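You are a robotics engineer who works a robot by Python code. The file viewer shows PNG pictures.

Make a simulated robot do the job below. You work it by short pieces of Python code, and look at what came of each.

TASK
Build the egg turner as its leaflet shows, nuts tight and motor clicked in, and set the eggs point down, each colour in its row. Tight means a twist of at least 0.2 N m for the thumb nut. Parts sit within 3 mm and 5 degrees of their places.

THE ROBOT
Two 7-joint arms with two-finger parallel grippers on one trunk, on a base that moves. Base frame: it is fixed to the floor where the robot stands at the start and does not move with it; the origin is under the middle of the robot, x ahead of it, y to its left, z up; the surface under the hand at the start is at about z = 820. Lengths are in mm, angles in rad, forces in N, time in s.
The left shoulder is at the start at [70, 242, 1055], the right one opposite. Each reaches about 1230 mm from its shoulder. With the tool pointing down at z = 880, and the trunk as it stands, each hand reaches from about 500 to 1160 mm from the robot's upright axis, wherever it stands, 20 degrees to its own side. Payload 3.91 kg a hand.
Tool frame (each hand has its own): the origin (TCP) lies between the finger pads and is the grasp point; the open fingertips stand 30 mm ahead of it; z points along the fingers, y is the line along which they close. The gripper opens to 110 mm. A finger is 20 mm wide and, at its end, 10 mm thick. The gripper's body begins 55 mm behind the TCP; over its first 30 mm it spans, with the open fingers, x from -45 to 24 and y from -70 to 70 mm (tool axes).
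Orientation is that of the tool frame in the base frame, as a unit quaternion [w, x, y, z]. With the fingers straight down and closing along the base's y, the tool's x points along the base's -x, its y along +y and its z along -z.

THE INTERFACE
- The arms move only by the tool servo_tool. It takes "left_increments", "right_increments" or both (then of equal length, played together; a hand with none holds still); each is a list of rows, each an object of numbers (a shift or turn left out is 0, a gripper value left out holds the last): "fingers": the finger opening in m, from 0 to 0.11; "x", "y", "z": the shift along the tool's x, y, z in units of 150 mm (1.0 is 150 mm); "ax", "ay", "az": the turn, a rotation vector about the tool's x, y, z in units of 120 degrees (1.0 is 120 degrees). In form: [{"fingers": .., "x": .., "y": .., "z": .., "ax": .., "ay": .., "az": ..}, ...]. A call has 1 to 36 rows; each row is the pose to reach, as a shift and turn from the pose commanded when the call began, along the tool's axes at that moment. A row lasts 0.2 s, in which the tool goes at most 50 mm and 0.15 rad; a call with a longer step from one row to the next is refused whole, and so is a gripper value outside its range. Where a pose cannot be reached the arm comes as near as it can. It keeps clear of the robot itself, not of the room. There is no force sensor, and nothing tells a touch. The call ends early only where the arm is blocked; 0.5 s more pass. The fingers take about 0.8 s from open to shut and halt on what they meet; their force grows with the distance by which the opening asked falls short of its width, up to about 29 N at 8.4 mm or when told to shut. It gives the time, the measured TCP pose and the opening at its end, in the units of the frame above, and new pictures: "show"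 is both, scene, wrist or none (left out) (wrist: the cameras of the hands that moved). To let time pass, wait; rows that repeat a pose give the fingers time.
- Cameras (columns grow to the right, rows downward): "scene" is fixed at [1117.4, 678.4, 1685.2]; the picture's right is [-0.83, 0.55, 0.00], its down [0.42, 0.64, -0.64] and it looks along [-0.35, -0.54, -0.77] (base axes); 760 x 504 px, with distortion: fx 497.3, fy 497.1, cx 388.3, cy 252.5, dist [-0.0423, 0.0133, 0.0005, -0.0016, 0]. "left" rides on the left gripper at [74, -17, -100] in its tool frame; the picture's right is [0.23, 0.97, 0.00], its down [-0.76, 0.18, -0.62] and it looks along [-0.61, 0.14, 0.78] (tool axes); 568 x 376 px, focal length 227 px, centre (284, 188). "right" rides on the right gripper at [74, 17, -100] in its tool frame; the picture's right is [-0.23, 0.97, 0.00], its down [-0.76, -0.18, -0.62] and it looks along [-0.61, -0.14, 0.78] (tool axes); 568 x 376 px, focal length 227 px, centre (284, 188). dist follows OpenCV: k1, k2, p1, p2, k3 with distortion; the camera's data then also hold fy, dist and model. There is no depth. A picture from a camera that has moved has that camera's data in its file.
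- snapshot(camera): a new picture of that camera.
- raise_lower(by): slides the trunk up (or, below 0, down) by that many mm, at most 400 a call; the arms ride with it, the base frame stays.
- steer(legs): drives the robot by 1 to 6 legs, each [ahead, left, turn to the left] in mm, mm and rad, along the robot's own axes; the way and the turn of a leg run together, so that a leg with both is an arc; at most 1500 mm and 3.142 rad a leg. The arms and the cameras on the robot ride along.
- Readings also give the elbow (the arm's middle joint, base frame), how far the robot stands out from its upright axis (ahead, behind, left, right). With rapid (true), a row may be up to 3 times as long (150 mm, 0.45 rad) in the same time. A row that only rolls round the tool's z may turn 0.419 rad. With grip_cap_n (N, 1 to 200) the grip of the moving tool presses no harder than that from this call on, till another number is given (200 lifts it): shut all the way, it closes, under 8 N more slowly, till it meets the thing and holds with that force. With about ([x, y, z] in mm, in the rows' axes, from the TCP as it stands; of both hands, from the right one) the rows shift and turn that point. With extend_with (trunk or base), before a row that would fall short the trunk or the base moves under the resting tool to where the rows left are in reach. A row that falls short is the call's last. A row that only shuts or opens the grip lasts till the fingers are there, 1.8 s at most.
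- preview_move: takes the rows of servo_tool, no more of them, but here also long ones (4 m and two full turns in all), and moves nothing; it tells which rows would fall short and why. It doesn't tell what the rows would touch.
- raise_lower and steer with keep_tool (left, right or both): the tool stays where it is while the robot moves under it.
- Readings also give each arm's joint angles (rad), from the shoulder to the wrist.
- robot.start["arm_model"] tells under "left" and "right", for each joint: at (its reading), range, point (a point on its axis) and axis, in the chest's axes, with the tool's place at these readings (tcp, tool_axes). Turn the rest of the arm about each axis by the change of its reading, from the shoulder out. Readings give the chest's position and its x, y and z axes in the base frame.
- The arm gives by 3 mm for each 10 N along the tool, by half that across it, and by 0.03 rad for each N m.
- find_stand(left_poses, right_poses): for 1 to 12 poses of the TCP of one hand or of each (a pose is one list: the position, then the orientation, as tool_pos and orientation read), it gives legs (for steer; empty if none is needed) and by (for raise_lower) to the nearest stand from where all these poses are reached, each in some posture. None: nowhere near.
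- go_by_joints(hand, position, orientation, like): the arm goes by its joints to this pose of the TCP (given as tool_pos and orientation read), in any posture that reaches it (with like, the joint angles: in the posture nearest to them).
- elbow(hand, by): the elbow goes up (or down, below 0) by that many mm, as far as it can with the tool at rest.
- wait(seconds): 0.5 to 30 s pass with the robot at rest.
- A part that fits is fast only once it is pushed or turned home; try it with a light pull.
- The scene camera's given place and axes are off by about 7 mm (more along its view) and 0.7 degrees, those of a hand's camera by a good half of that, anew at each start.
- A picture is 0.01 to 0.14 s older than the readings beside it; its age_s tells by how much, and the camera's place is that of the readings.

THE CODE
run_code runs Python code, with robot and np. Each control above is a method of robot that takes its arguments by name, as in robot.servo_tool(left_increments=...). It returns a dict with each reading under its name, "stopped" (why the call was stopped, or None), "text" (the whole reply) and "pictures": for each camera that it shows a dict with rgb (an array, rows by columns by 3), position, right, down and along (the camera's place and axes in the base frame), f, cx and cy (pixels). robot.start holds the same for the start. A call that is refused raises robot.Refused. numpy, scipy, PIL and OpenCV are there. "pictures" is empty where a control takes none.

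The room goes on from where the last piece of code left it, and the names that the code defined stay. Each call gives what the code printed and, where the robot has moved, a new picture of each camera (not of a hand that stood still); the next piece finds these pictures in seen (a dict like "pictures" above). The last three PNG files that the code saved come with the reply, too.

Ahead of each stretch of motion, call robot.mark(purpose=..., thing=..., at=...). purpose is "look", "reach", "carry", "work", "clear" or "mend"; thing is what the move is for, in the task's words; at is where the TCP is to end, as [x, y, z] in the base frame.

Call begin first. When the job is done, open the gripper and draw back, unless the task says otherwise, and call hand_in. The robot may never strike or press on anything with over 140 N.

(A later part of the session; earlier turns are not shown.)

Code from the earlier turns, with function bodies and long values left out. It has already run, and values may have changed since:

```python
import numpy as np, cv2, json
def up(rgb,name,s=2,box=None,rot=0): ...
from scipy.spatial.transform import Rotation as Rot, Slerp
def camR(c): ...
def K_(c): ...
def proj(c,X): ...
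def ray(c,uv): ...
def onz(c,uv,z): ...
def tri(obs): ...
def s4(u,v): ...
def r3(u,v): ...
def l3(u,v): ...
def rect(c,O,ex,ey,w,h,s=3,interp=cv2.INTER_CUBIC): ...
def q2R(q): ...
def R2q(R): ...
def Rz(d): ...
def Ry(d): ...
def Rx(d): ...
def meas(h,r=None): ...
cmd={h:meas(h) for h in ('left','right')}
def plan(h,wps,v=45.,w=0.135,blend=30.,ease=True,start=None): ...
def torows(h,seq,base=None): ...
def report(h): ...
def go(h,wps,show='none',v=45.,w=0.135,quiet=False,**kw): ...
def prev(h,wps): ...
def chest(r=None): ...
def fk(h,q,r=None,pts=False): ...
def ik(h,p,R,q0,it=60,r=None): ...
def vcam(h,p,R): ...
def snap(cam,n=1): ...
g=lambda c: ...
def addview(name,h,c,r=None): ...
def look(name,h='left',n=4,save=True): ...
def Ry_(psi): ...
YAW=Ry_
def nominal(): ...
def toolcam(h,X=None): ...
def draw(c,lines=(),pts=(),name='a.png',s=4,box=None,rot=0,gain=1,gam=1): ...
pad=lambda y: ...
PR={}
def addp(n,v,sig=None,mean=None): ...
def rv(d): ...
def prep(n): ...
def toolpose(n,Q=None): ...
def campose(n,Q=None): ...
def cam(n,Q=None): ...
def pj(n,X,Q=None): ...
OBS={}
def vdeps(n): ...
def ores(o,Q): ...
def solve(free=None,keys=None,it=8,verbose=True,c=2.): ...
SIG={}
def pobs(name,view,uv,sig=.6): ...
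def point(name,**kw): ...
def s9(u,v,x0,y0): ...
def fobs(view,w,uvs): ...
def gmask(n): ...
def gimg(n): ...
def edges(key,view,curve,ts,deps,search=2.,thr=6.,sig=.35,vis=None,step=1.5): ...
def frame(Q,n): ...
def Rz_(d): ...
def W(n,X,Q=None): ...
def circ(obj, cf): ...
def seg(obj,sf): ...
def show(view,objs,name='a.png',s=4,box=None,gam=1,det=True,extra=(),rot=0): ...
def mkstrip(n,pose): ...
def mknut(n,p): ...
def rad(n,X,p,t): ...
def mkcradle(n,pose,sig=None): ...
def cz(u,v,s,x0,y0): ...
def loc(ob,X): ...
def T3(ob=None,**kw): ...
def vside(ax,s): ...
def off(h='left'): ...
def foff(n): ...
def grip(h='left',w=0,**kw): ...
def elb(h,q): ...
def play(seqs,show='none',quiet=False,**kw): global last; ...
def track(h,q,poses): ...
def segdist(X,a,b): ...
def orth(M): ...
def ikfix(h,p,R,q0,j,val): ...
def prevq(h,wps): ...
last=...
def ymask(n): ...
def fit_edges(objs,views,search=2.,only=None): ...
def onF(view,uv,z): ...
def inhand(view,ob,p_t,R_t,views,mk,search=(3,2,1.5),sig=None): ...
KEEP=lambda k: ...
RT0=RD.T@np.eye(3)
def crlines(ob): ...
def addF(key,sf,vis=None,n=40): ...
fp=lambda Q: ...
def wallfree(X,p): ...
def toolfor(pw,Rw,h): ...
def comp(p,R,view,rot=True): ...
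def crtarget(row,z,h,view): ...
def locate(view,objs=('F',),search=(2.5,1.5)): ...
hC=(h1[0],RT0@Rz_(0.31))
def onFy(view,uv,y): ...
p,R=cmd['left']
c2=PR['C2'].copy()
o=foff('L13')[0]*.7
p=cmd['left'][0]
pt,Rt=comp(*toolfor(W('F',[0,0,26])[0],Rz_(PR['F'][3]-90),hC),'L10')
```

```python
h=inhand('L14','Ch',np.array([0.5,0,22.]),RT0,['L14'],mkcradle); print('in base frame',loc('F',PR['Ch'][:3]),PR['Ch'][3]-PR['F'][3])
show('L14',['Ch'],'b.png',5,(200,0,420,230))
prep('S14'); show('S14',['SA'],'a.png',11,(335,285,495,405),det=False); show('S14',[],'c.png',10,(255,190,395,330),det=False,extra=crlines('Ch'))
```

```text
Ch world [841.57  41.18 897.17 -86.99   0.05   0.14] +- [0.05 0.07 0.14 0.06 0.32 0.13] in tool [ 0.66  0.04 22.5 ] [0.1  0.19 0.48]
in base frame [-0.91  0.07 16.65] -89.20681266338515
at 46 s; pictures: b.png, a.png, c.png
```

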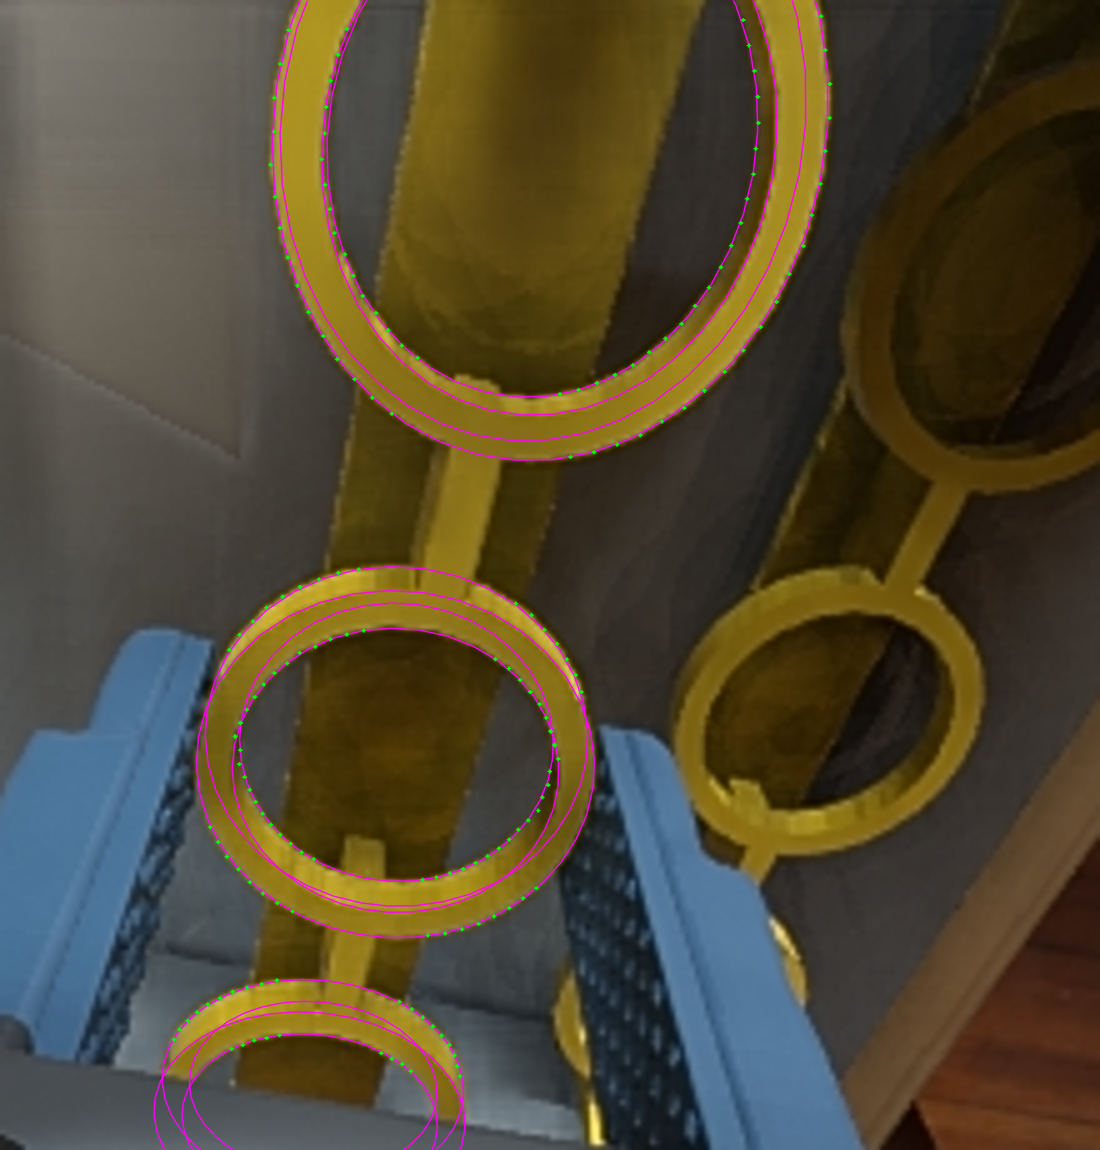

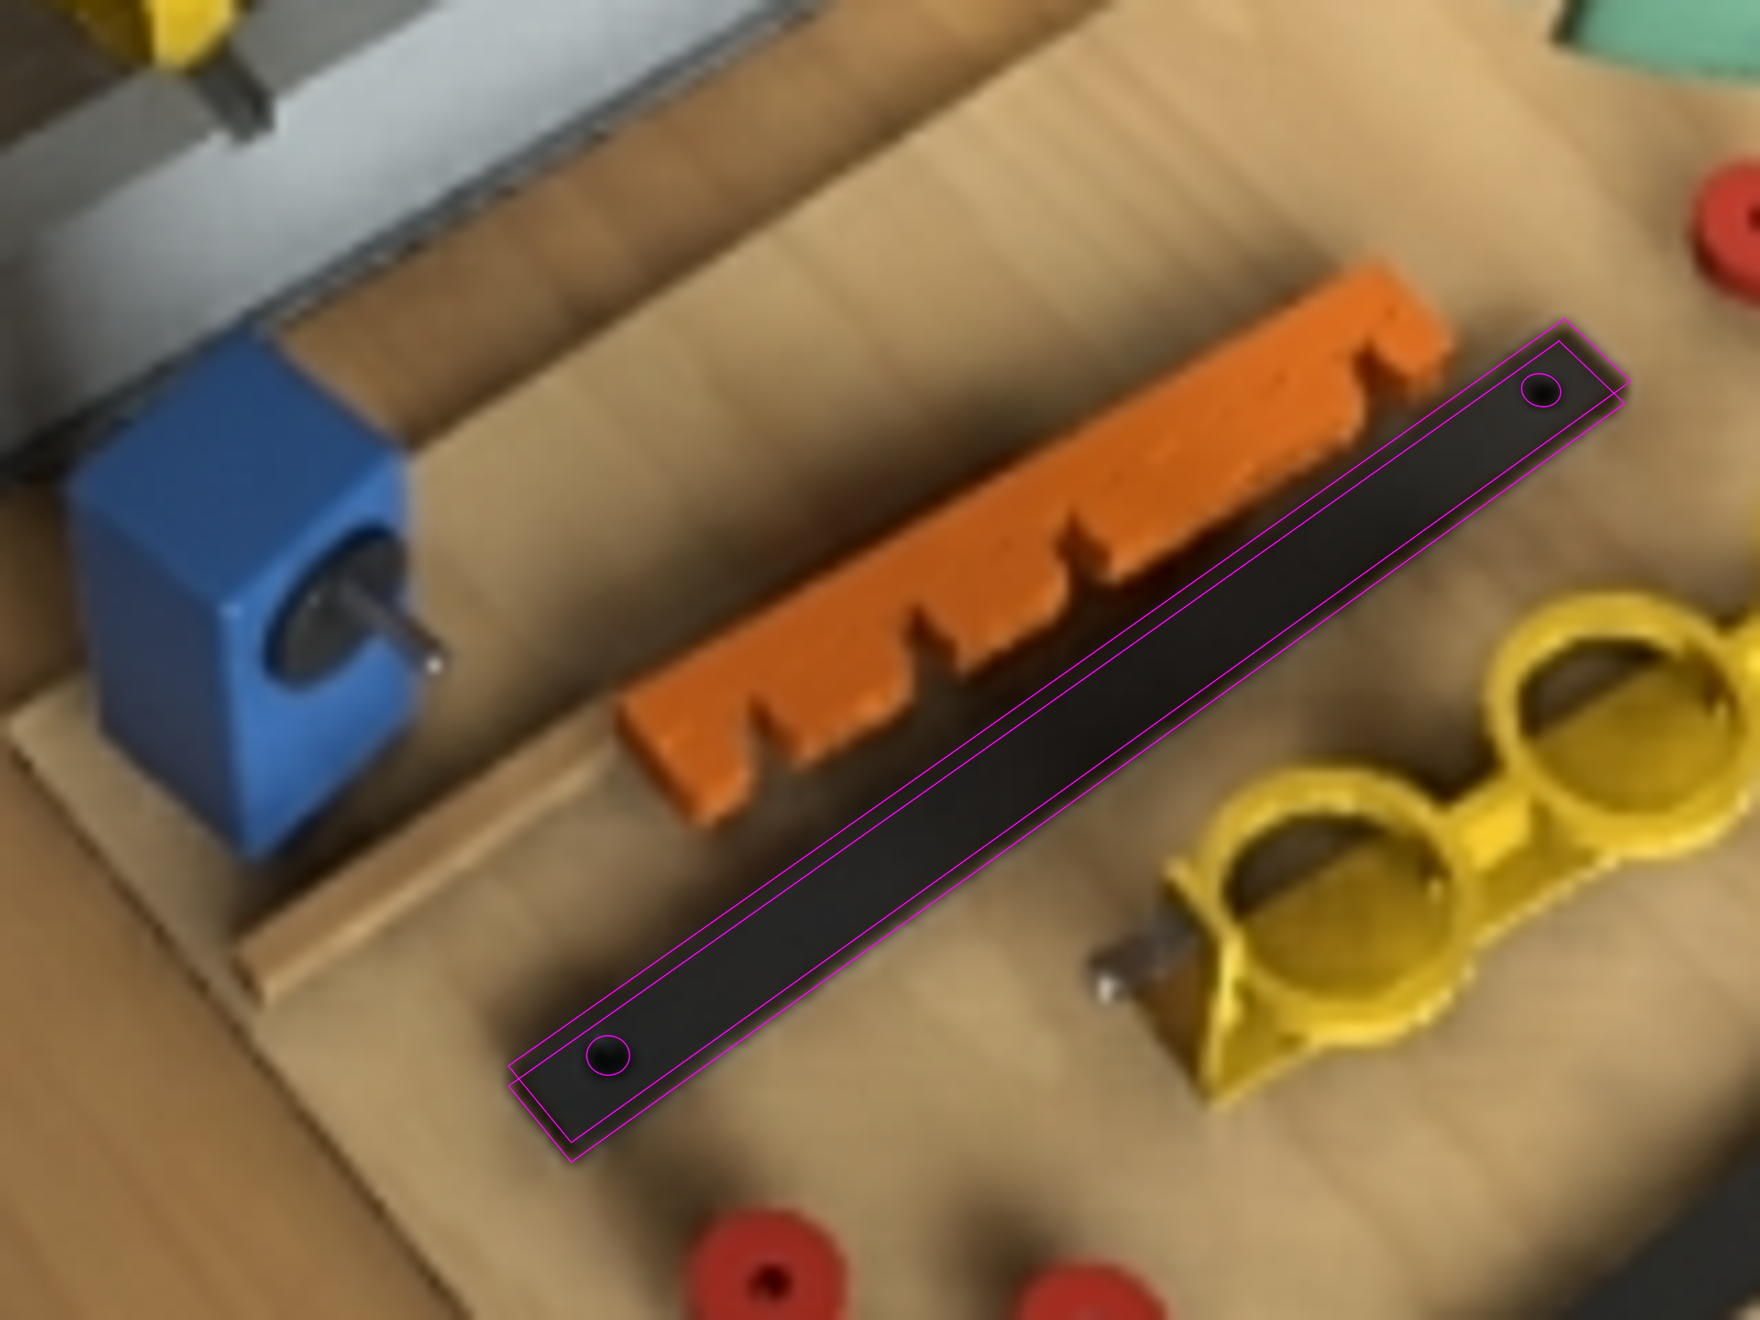

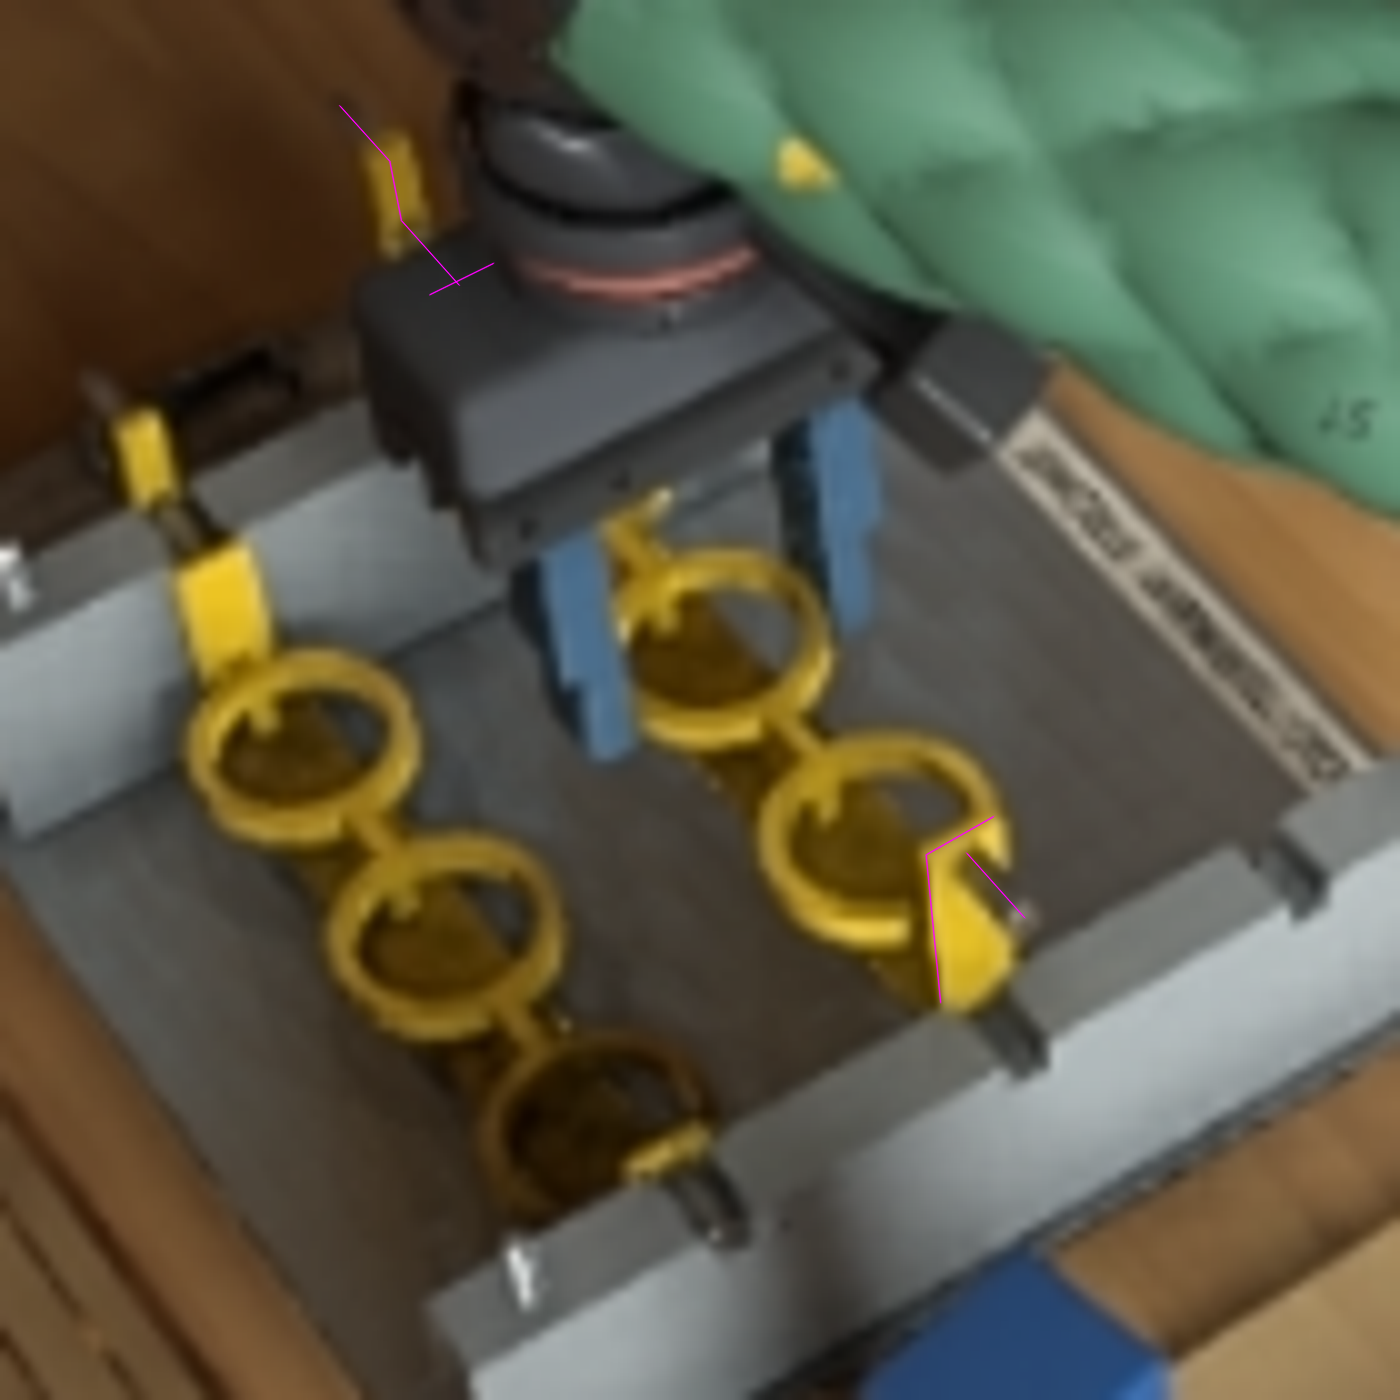

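```python
def flat(h,RT=RT0):
    a=np.degrees(Rot.from_matrix(RT.T@h[1]).as_rotvec()); return (h[0],RT@Rz_(a[2]))
def crstep(row,z,view,new,hC,v=10):
    p,R=crtarget(row,z,hC,view); p0=cmd['left'][0]
    wp=[(np.r_[p[:2],p0[2]-min(6,(p0[2]-p[2])/2)],R,0,v*.7),(p,R,0,v)]
    go('left',wp); look(new,save=False); locate(new)
    h=inhand(new,'Ch',*hC,[new],mkcradle); print('in base frame',loc('F',PR['Ch'][:3]),PR['Ch'][3]-PR['F'][3]+90)
    return h
hC=flat(h)
h=crstep(0,-17,'L14','L15',hC)
```

```text
left pos [842.4  40.6 887. ] err [ 0.3   0.25 -0.57] rot err deg [0.09 0.28 0.34] w 47.9 q [ 1.52  0.49 -1.44  1.57  1.52 -1.67 -0.46] t 47.1
L15 pose fix [-0.03 -0.1   0.82  0.02  0.01  0.  ] +- [0.22 0.16 0.07 0.06 0.08 0.04] offset [0.55 0.96 0.54] [0.07 0.27 0.23]
Ch world [842.62  41.94 865.64 -87.85  -0.14   0.19] +- [0.05 0.07 0.14 0.06 0.32 0.13] in tool [ 0.64  0.05 22.47] [ 0.01  0.2  -0.  ]
in base frame [  0.17   0.79 -14.88] -0.069944525472593
at 47 s; pictures: scene, left
```

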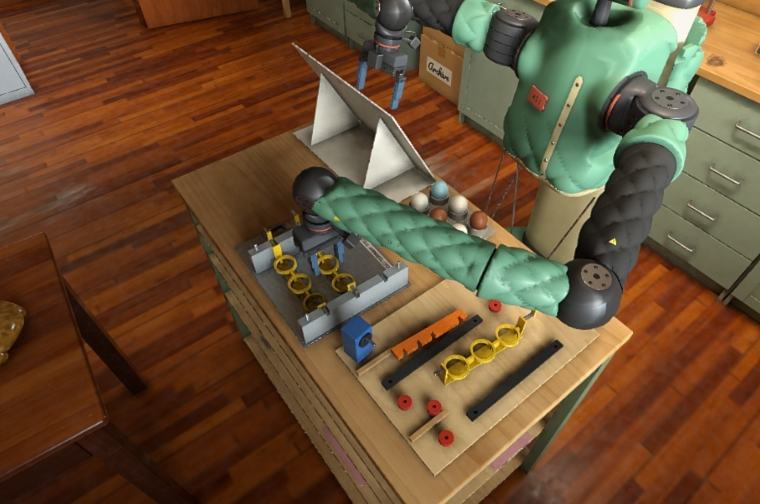

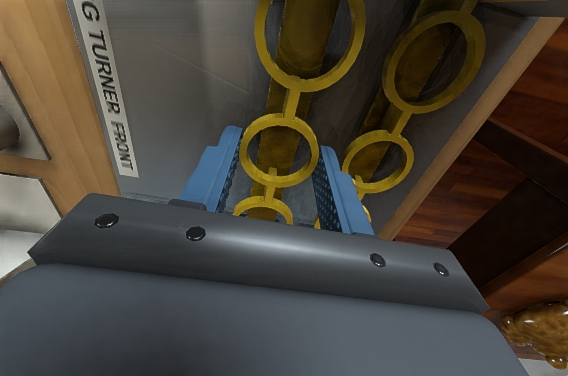

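```python
p,R=crtarget(0,-28.8,hC,'L15'); go('left',[(p,R,0,4)])
look('L16',save=False); look('S16','scene'); locate('L16')
h=inhand('L16','Ch',*hC,['L16'],mkcradle); print('in base frame',loc('F',PR['Ch'][:3]),PR['Ch'][3]-PR['F'][3]+90)
print('C3 local of strips/nuts',loc('C3',PR['SA'][:3]),loc('C3',PR['SB'][:3]),loc('C3',PR['N1'][:3]))
print(prevq('left',[((843,41,950),None),((693,383,950),YAW(-1.2)),((693,383,862),None),((693,383,960),None),((772,38,960),YAW(92))]))
print(prevq('left',[((843,41,950),None),((693,383,950),YAW(-181.2)),((693,383,862),None),((693,383,960),None),((772,38,960),YAW(-88))]))
```

```text
left pos [841.5  40.  875.6] err [-0.4   0.48  1.92] rot err deg [-0.   -0.14  0.11] w 47.9 q [ 1.51  0.49 -1.44  1.57  1.51 -1.66 -0.46] t 48.4
L16 pose fix [-0.15  0.19  0.14  0.05  0.05  0.06] +- [0.21 0.28 0.07 0.06 0.08 0.05] offset [0.59 0.86 1.26] [-0.04 -0.06  0.15]
Ch world [842.64  40.9  852.48 -87.88   0.27   0.14] +- [0.05 0.07 0.14 0.06 0.31 0.13] in tool [ 0.57  0.03 22.46] [-0.06  0.27 -0.02]
in base frame [  0.15  -0.24 -28.04] -0.09745008462897431
C3 local of strips/nuts [-71.55  58.54 -16.17] [ 24.66 -75.31 -16.27] [95.37 71.99 -9.97]
left hand would fall short: row 5 (row 5: joint 7 at its end (1 is at the shoulder); short by 38.0 mm and 0.489 rad; another posture of the arm reaches the last pose; with extend_with the robot looks for a place from which the rows are in reach)
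every row is in reach
at 48 s; pictures: scene, left
```

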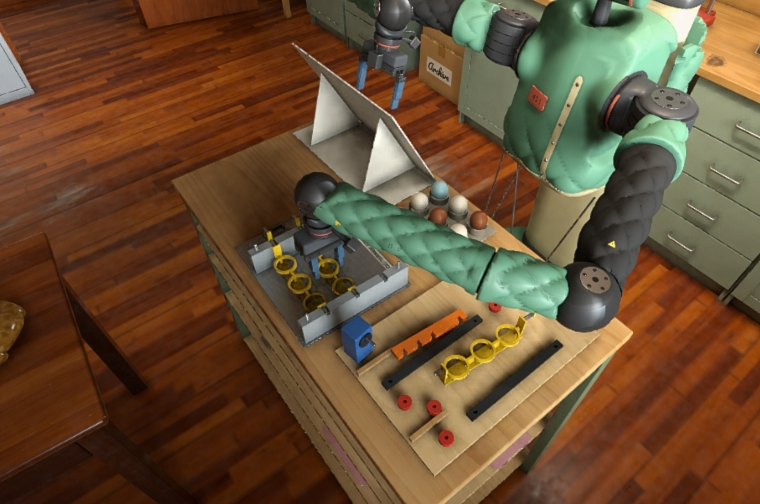

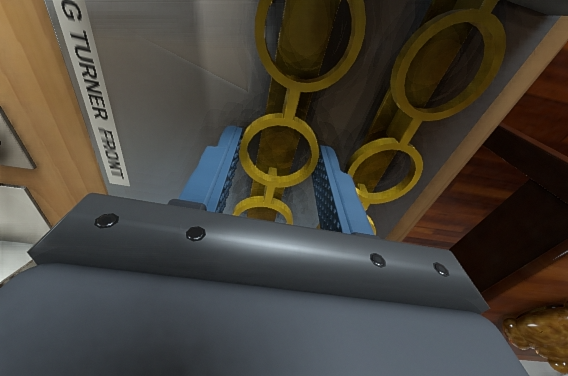

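```python
def release(w=60,up_=50,v=30,w1=None):
    p,R=cmd['left']; w0=last['left_gripper_width']
    play({'left':[(p+[0,0,.5],R,w1 or (w0+w)/2),(p+[0,0,1],R,w),(p+[0,0,1],R,w)]+plan('left',[(p+[0,0,up_],R,w,v)],start=(p+[0,0,1],R,w),ease=False)},quiet=True)
def relseq(w=60,dz=1.):
    p,R=cmd['left']; w0=last['left_gripper_width']
    return [(p+[0,0,dz/2],R,(w0+w)/2),(p+[0,0,dz],R,w),(p+[0,0,dz],R,w)]
def cont(seq,wps,**kw): return seq+plan('left',wps,start=seq[-1],**kw)
robot.mark(purpose='clear',thing='second cradle',at=[843,41,925])
p,R=cmd['left']; release(60,50)
c3=PR['C3'].copy(); R3=YAW(c3[3]-360)
robot.mark(purpose='reach',thing='third cradle',at=[c3[0],c3[1],863])
go('left',[(p+[-6,14,82],Rz(-6)@R,62),((c3[0]+6,c3[1]-12,950),R3,62),((c3[0],c3[1],905),R3,62,22)])
look('L17',save=False); look('S17','scene'); prep('S17')
locate('L17',['C3','SA','SB','N1'])
show('S17',[],'a.png',9,(235,200,415,345),det=False); show('L17',['C3','SA','SB','N1'],'b.png',3,(0,0,568,260))
```

```text
left pos [695.2 383.  904.2] err [ 1.75 -0.11 -0.8 ] rot err deg [-0.12 -0.11  0.04] w 62.0 q [ 1.46  1.15 -1.35  1.98  1.57 -1.69 -2.34] t 54.9
L17 pose fix [ 0.08  0.72  0.37 -0.1  -0.01  0.03] +- [0.1  0.09 0.1  0.07 0.07 0.04] offset [ 2.29 -0.58 -0.66] [-0.27 -0.08  0.09]
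at 55 s; pictures: scene, left, a.png, b.png
```

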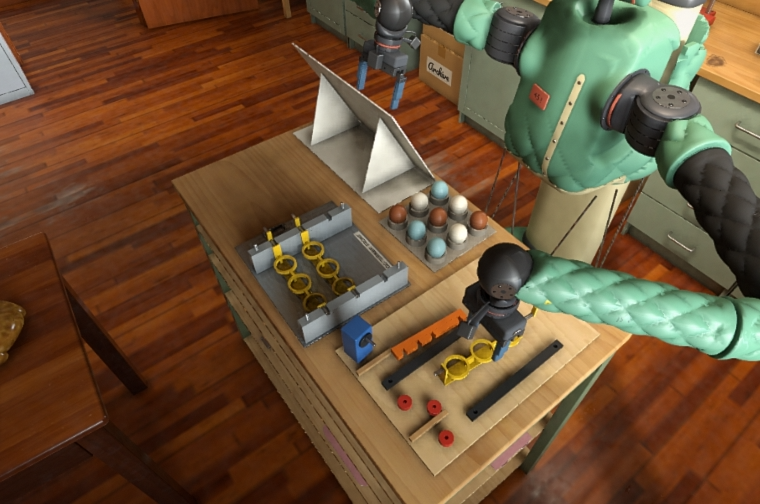

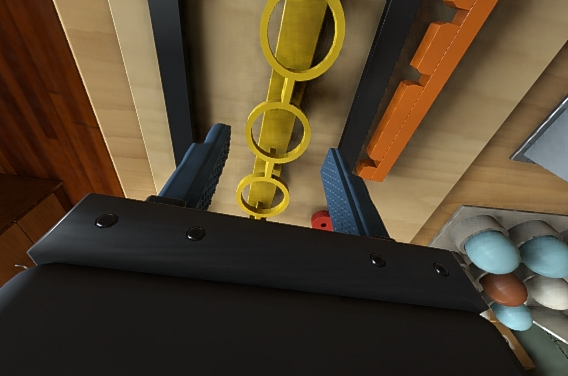

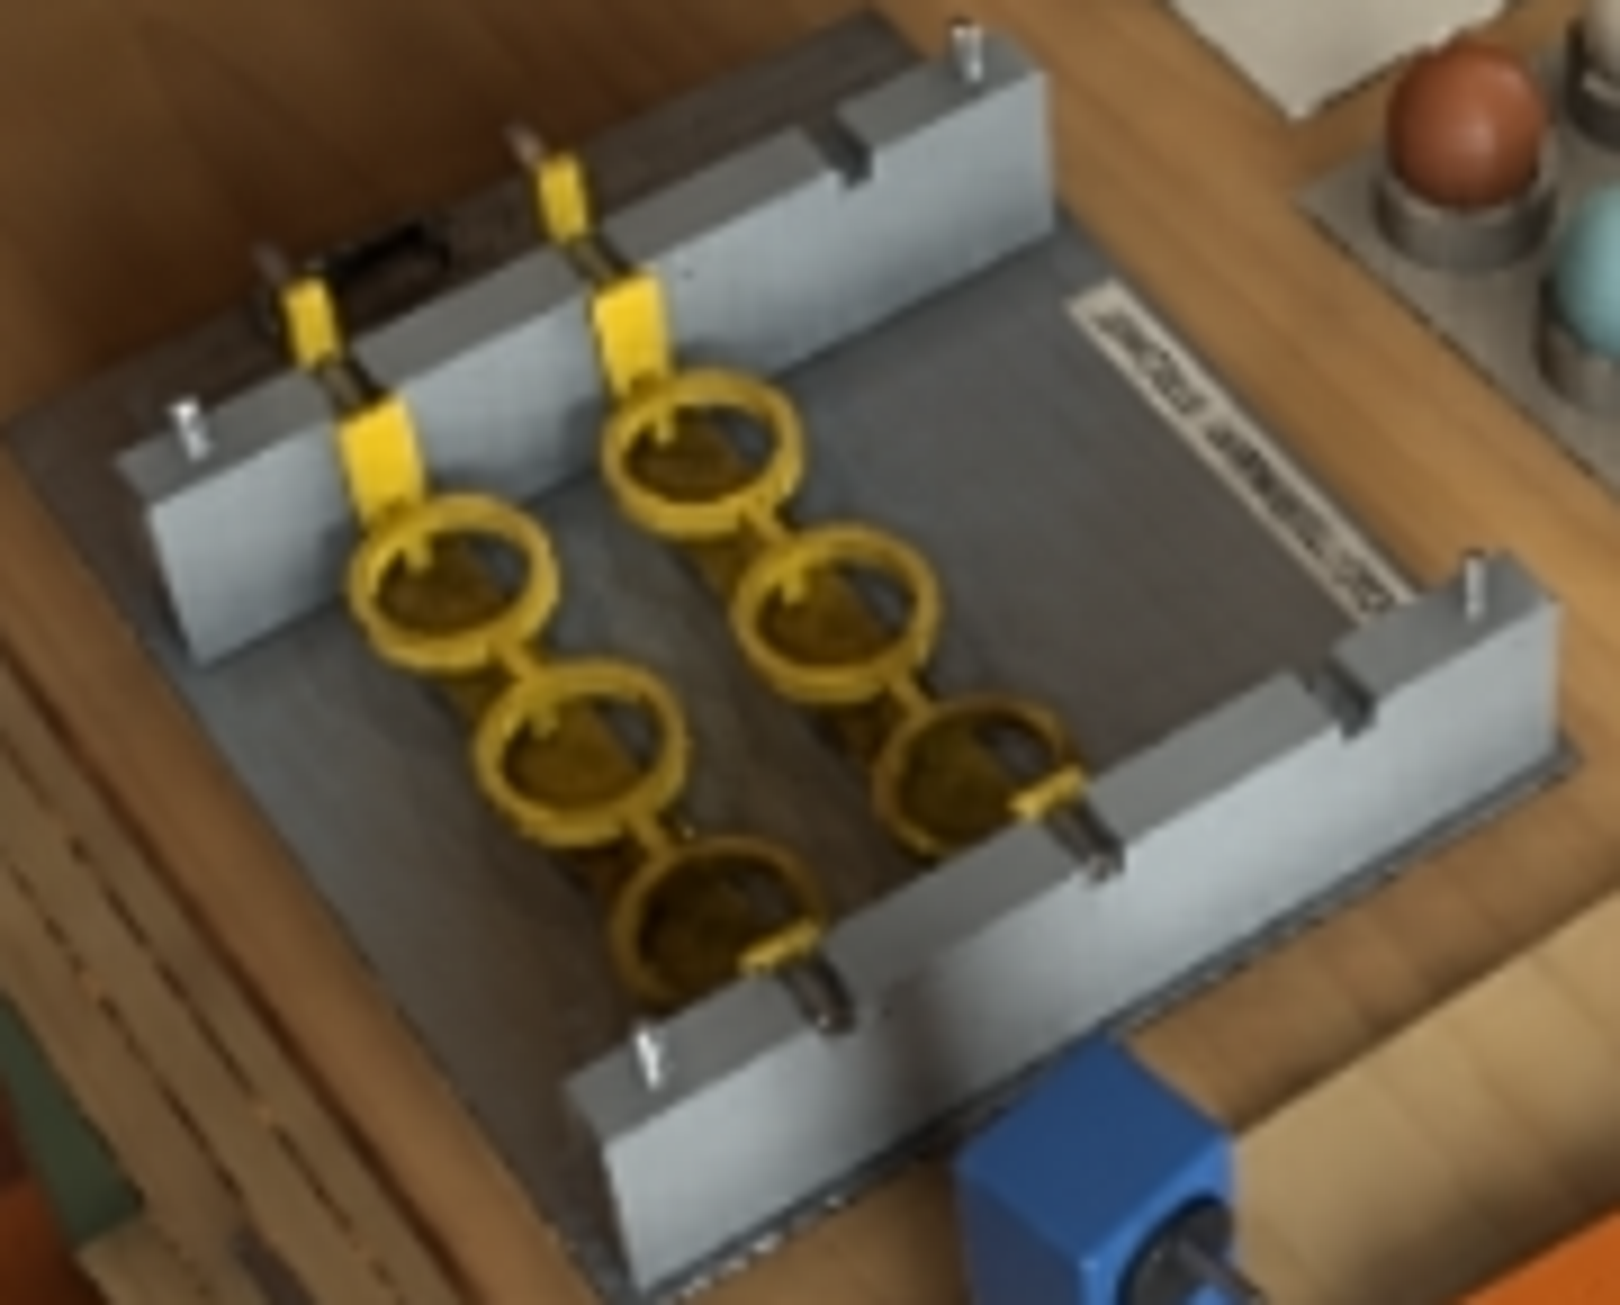

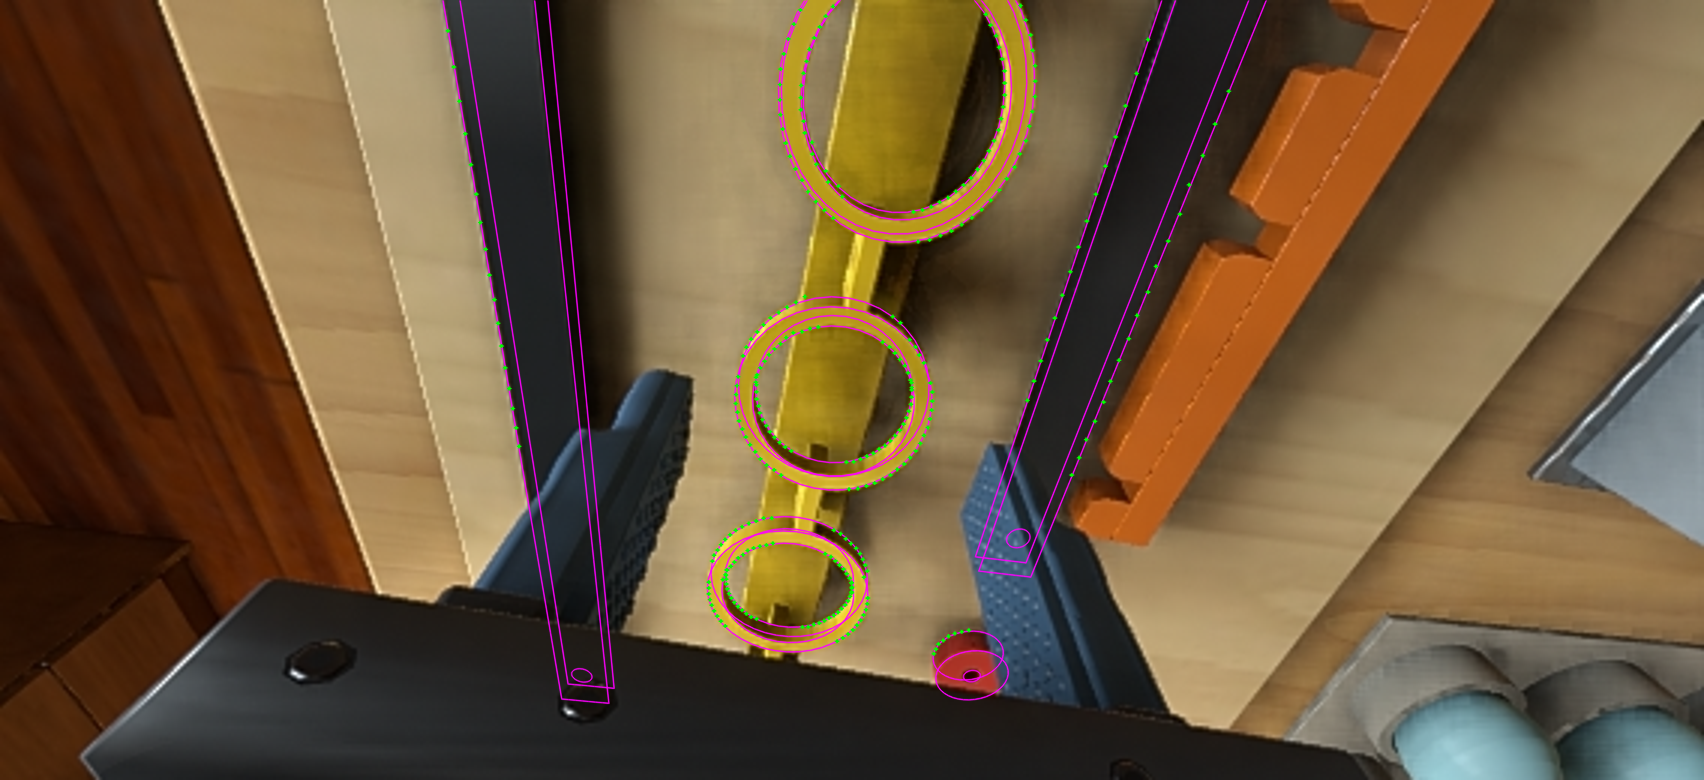

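```python
solve(keys=KEEP,verbose=False,it=3)
for n in('Xleft','F','C3'): print(n,PR[n],SIG[n])
c3=PR['C3'].copy(); o=foff('L17')[0]*.7
go('left',[((c3[0]-o[0],c3[1]-o[1],863-o[2]),YAW(c3[3]),60,22)]); assert meas('left')[0][2]<866
grip('left',0)
assert 46<last['left_gripper_width']<50
look('L18',save=False); h=inhand('L18','Ch',np.array([0.,0,16.]),RT0,['L18'],mkcradle); hC=flat(h)
robot.mark(purpose='carry',thing='third cradle',at=[772,38,868])
p=cmd['left'][0]; pt,Rt=comp(*toolfor(W('F',[-70,0,27])[0],Rz_(PR['F'][3]-90),hC),'L15')
go('left',[(p+[0,0,50],None,0,30),(p+[4,-15,100],None,0),(pt+[-2,14,40],Rt,0),(pt+[0,0,15],Rt,0,22),(pt,Rt,0,10)])
look('L19',save=False); locate('L19')
h=inhand('L19','Ch',*hC,['L19'],mkcradle); print('in base frame',loc('F',PR['Ch'][:3]),PR['Ch'][3]-PR['F'][3]+90)
show('L19',['F','Ch'],'b.png',3,(0,0,568,260))
```

```text
Xleft [-1.62  3.72  1.16 -0.14  0.01 -0.23] [0.18 0.18 0.39 0.04 0.04 0.04]
F [842.47  41.09 880.42   2.22] [0.2  0.22 0.42 0.04]
C3 [693.4  383.01 846.6  178.8 ] [0.18 0.18 0.43 0.04]
left pos [690.3 381.1 863.1] err [-1.5  -2.49 -0.41] rot err deg [-0.12 -0.11  0.05] w 60.0 q [ 1.4   1.16 -1.36  1.99  1.53 -1.64 -2.34] t 55.9
left pos [690.4 381.5 862.7] err [-1.4  -2.09 -0.81] rot err deg [-0.11  0.12  0.05] w 47.9 q [ 1.4   1.16 -1.36  1.99  1.53 -1.64 -2.34] t 57.0
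Traceback (most recent call last):
  File "code39", line 8, in <module>
    look('L18',save=False); h=inhand('L18','Ch',np.array([0.,0,16.]),RT0,['L18'],mkcradle); hC=flat(h)
                              ~~~~~~^^^^^^^^^^^^^^^^^^^^^^^^^^^^^^^^^^^^^^^^^^^^^^^^^^^^^^
  File "code28", line 27, in inhand
    p,R=toolpose(view); Rw=R@R_t; yaw=np.degrees(np.arctan2(Rw[1,0],Rw[0,0])); t=np.degrees(Rot.from_matrix(Rz_(yaw).T@Rw).as_rotvec())
        ~~~~~~~~^^^^^^
  File "code11", line 15, in toolpose
    Q=Q or PR; p,R=V[n]['T']; d=Q['d'+n]; return p+d[:3],rv(d[3:])@R
                   ~~~~^^^^^
KeyError: 'T'
at 57 s; pictures: scene, left
```

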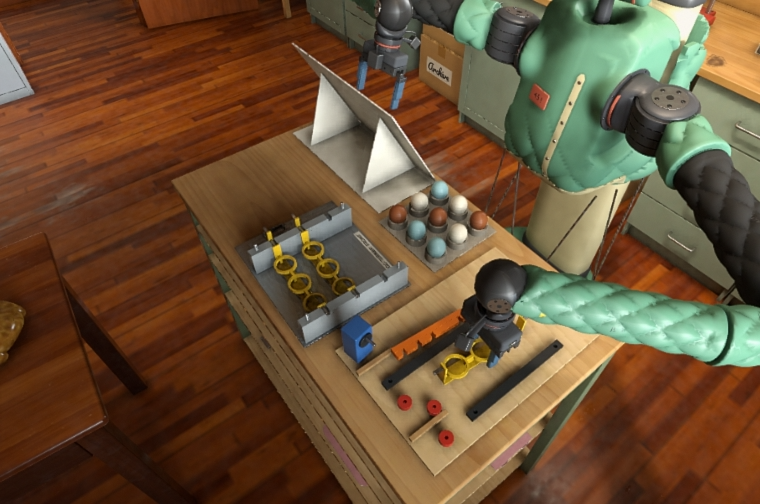

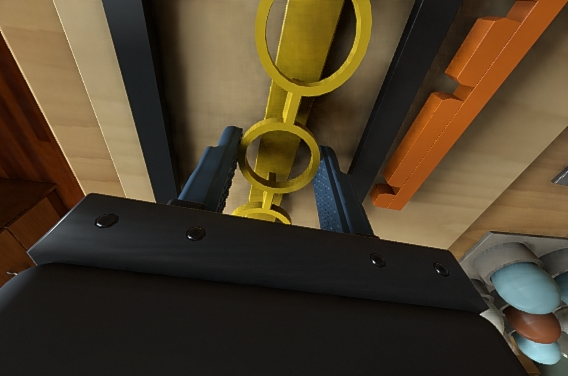

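```python
_look=look
def look(name,h='left',n=4,save=False):
    c=_look(name,h,n,save); prep(name); return c
prep('L18'); h=inhand('L18','Ch',np.array([-2.5,0,16.]),RT0,['L18'],mkcradle); hC=flat(h)
robot.mark(purpose='carry',thing='third cradle',at=[772,38,868])
p=cmd['left'][0]; pt,Rt=comp(*toolfor(W('F',[-70,0,27])[0],Rz_(PR['F'][3]-90),hC),'L15')
go('left',[(p+[0,0,50],None,0,30),(p+[4,-15,100],None,0),(pt+[-2,14,40],Rt,0),(pt+[0,0,15],Rt,0,22),(pt,Rt,0,10)])
look('L19'); locate('L19')
h=inhand('L19','Ch',*hC,['L19'],mkcradle); print('in base frame',loc('F',PR['Ch'][:3]),PR['Ch'][3]-PR['F'][3]+90)
show('L19',['F','Ch'],'b.png',3,(0,0,568,260))
```

```text
Ch world [690.61 380.58 846.56 179.29   2.66   2.2 ] +- [0.09 0.08 0.15 0.08 0.43 0.18] in tool [-1.12  0.29 15.82] [2.47 2.31 0.4 ]
left pos [771.   37.  924.5] err [-0.6  -1.56  1.61] rot err deg [ 0.23 -0.22 -0.14] w 47.6 q [ 1.55  0.54 -1.42  1.75  1.56 -1.71 -0.33] t 61.8
L19 pose fix [ 0.58  0.25 -0.07  0.05 -0.06  0.12] +- [0.2  0.17 0.23 0.09 0.08 0.06] offset [ 0.63 -0.96  1.03] [ 0.14 -0.26 -0.05]
Ch world [783.36  20.1  873.12 -89.39   1.6   -8.14] +- [0.11 0.17 0.32 0.13 0.63 0.36] in tool [-17.85  10.19  50.87] [ 0.98 -8.24 -1.3 ]
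in base frame [-59.88 -18.69  -7.31] -1.616873092416995
at 62 s; pictures: scene, left, b.png
```

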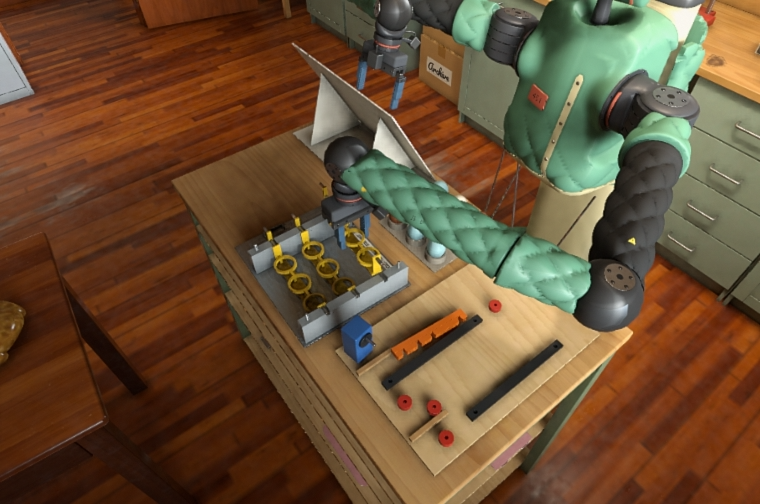

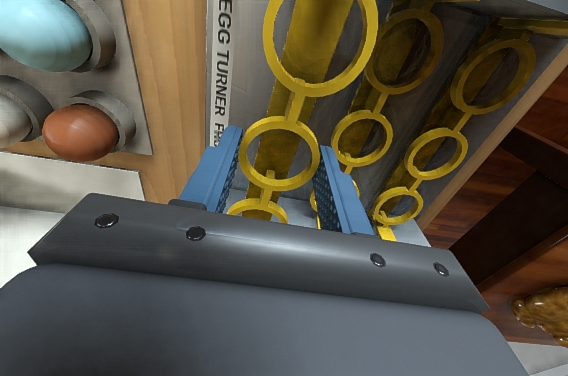

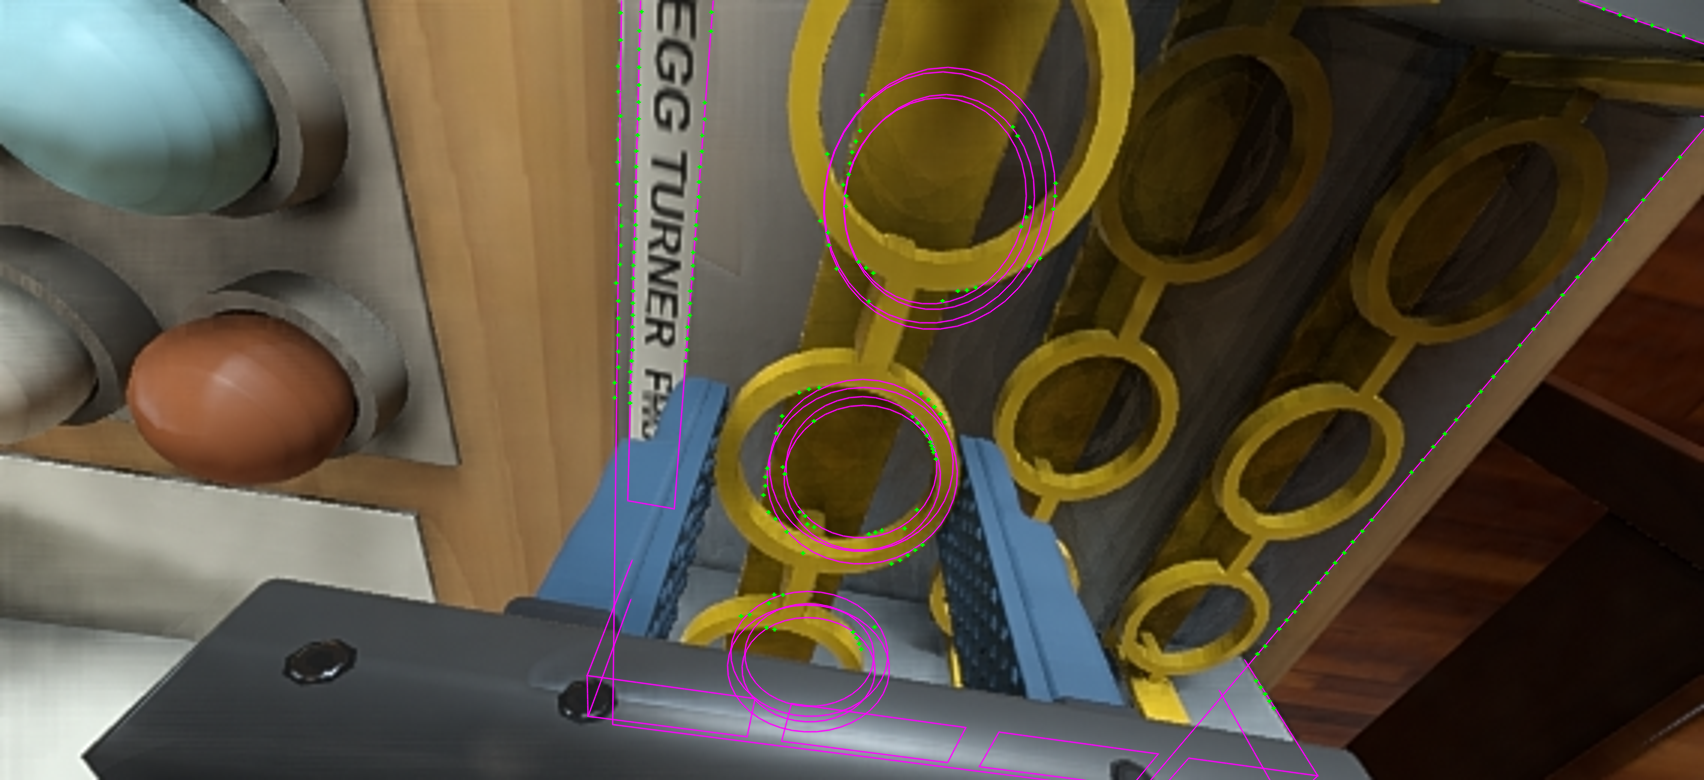

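```python
def cscore(ob,view):
    tot=0
    for k,o in OBS.items():
        if k[0]=='e' and k[1][0]==ob and k[2]==view: tot+=(np.abs(ores(o,PR)*o['sig'])<.45).sum()
    return tot
import io,contextlib
def inhand_best(view,ob,guesses,mk,**kw):
    best=None
    for g in guesses:
        with contextlib.redirect_stdout(io.StringIO()): h=inhand(view,ob,g[0],g[1],[view],mk,**kw)
        s=cscore(ob,view)
        if best is None or s>best[0]: best=(s,h)
    print('score',best[0]); return inhand(view,ob,*best[1],[view],mk,**kw)
G=[(np.array([x,0,z]),RT0@Rz_(a)) for x in(-1,2) for z in(15,19) for a in(-7,-4,4,7)]
h=inhand_best('L19','Ch',G,mkcradle,sig=[3,3,3,3,3,3]); print(np.degrees(Rot.from_matrix(RT0.T@h[1]).as_rotvec()))
print('in base frame',loc('F',PR['Ch'][:3]),PR['Ch'][3]-PR['F'][3]+90)
look('S19','scene')
show('L19',['Ch'],'b.png',5,(200,0,420,230)); show('S19',[],'a.png',10,(290,170,420,310),det=False,extra=crlines('Ch'))
```

```text
score 32
Ch world [ 783.91   19.06  868.64 -101.     13.37  -22.25] +- [0.17 0.31 0.4  0.26 1.08 0.64] in tool [-18.91  10.67  55.36] [  5.25 -17.14  -3.7 ]
[ 10.37 -23.74 -12.22]
in base frame [-59.37 -19.75 -11.79] -13.222741145527152
at 62 s; pictures: b.png, a.png
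```

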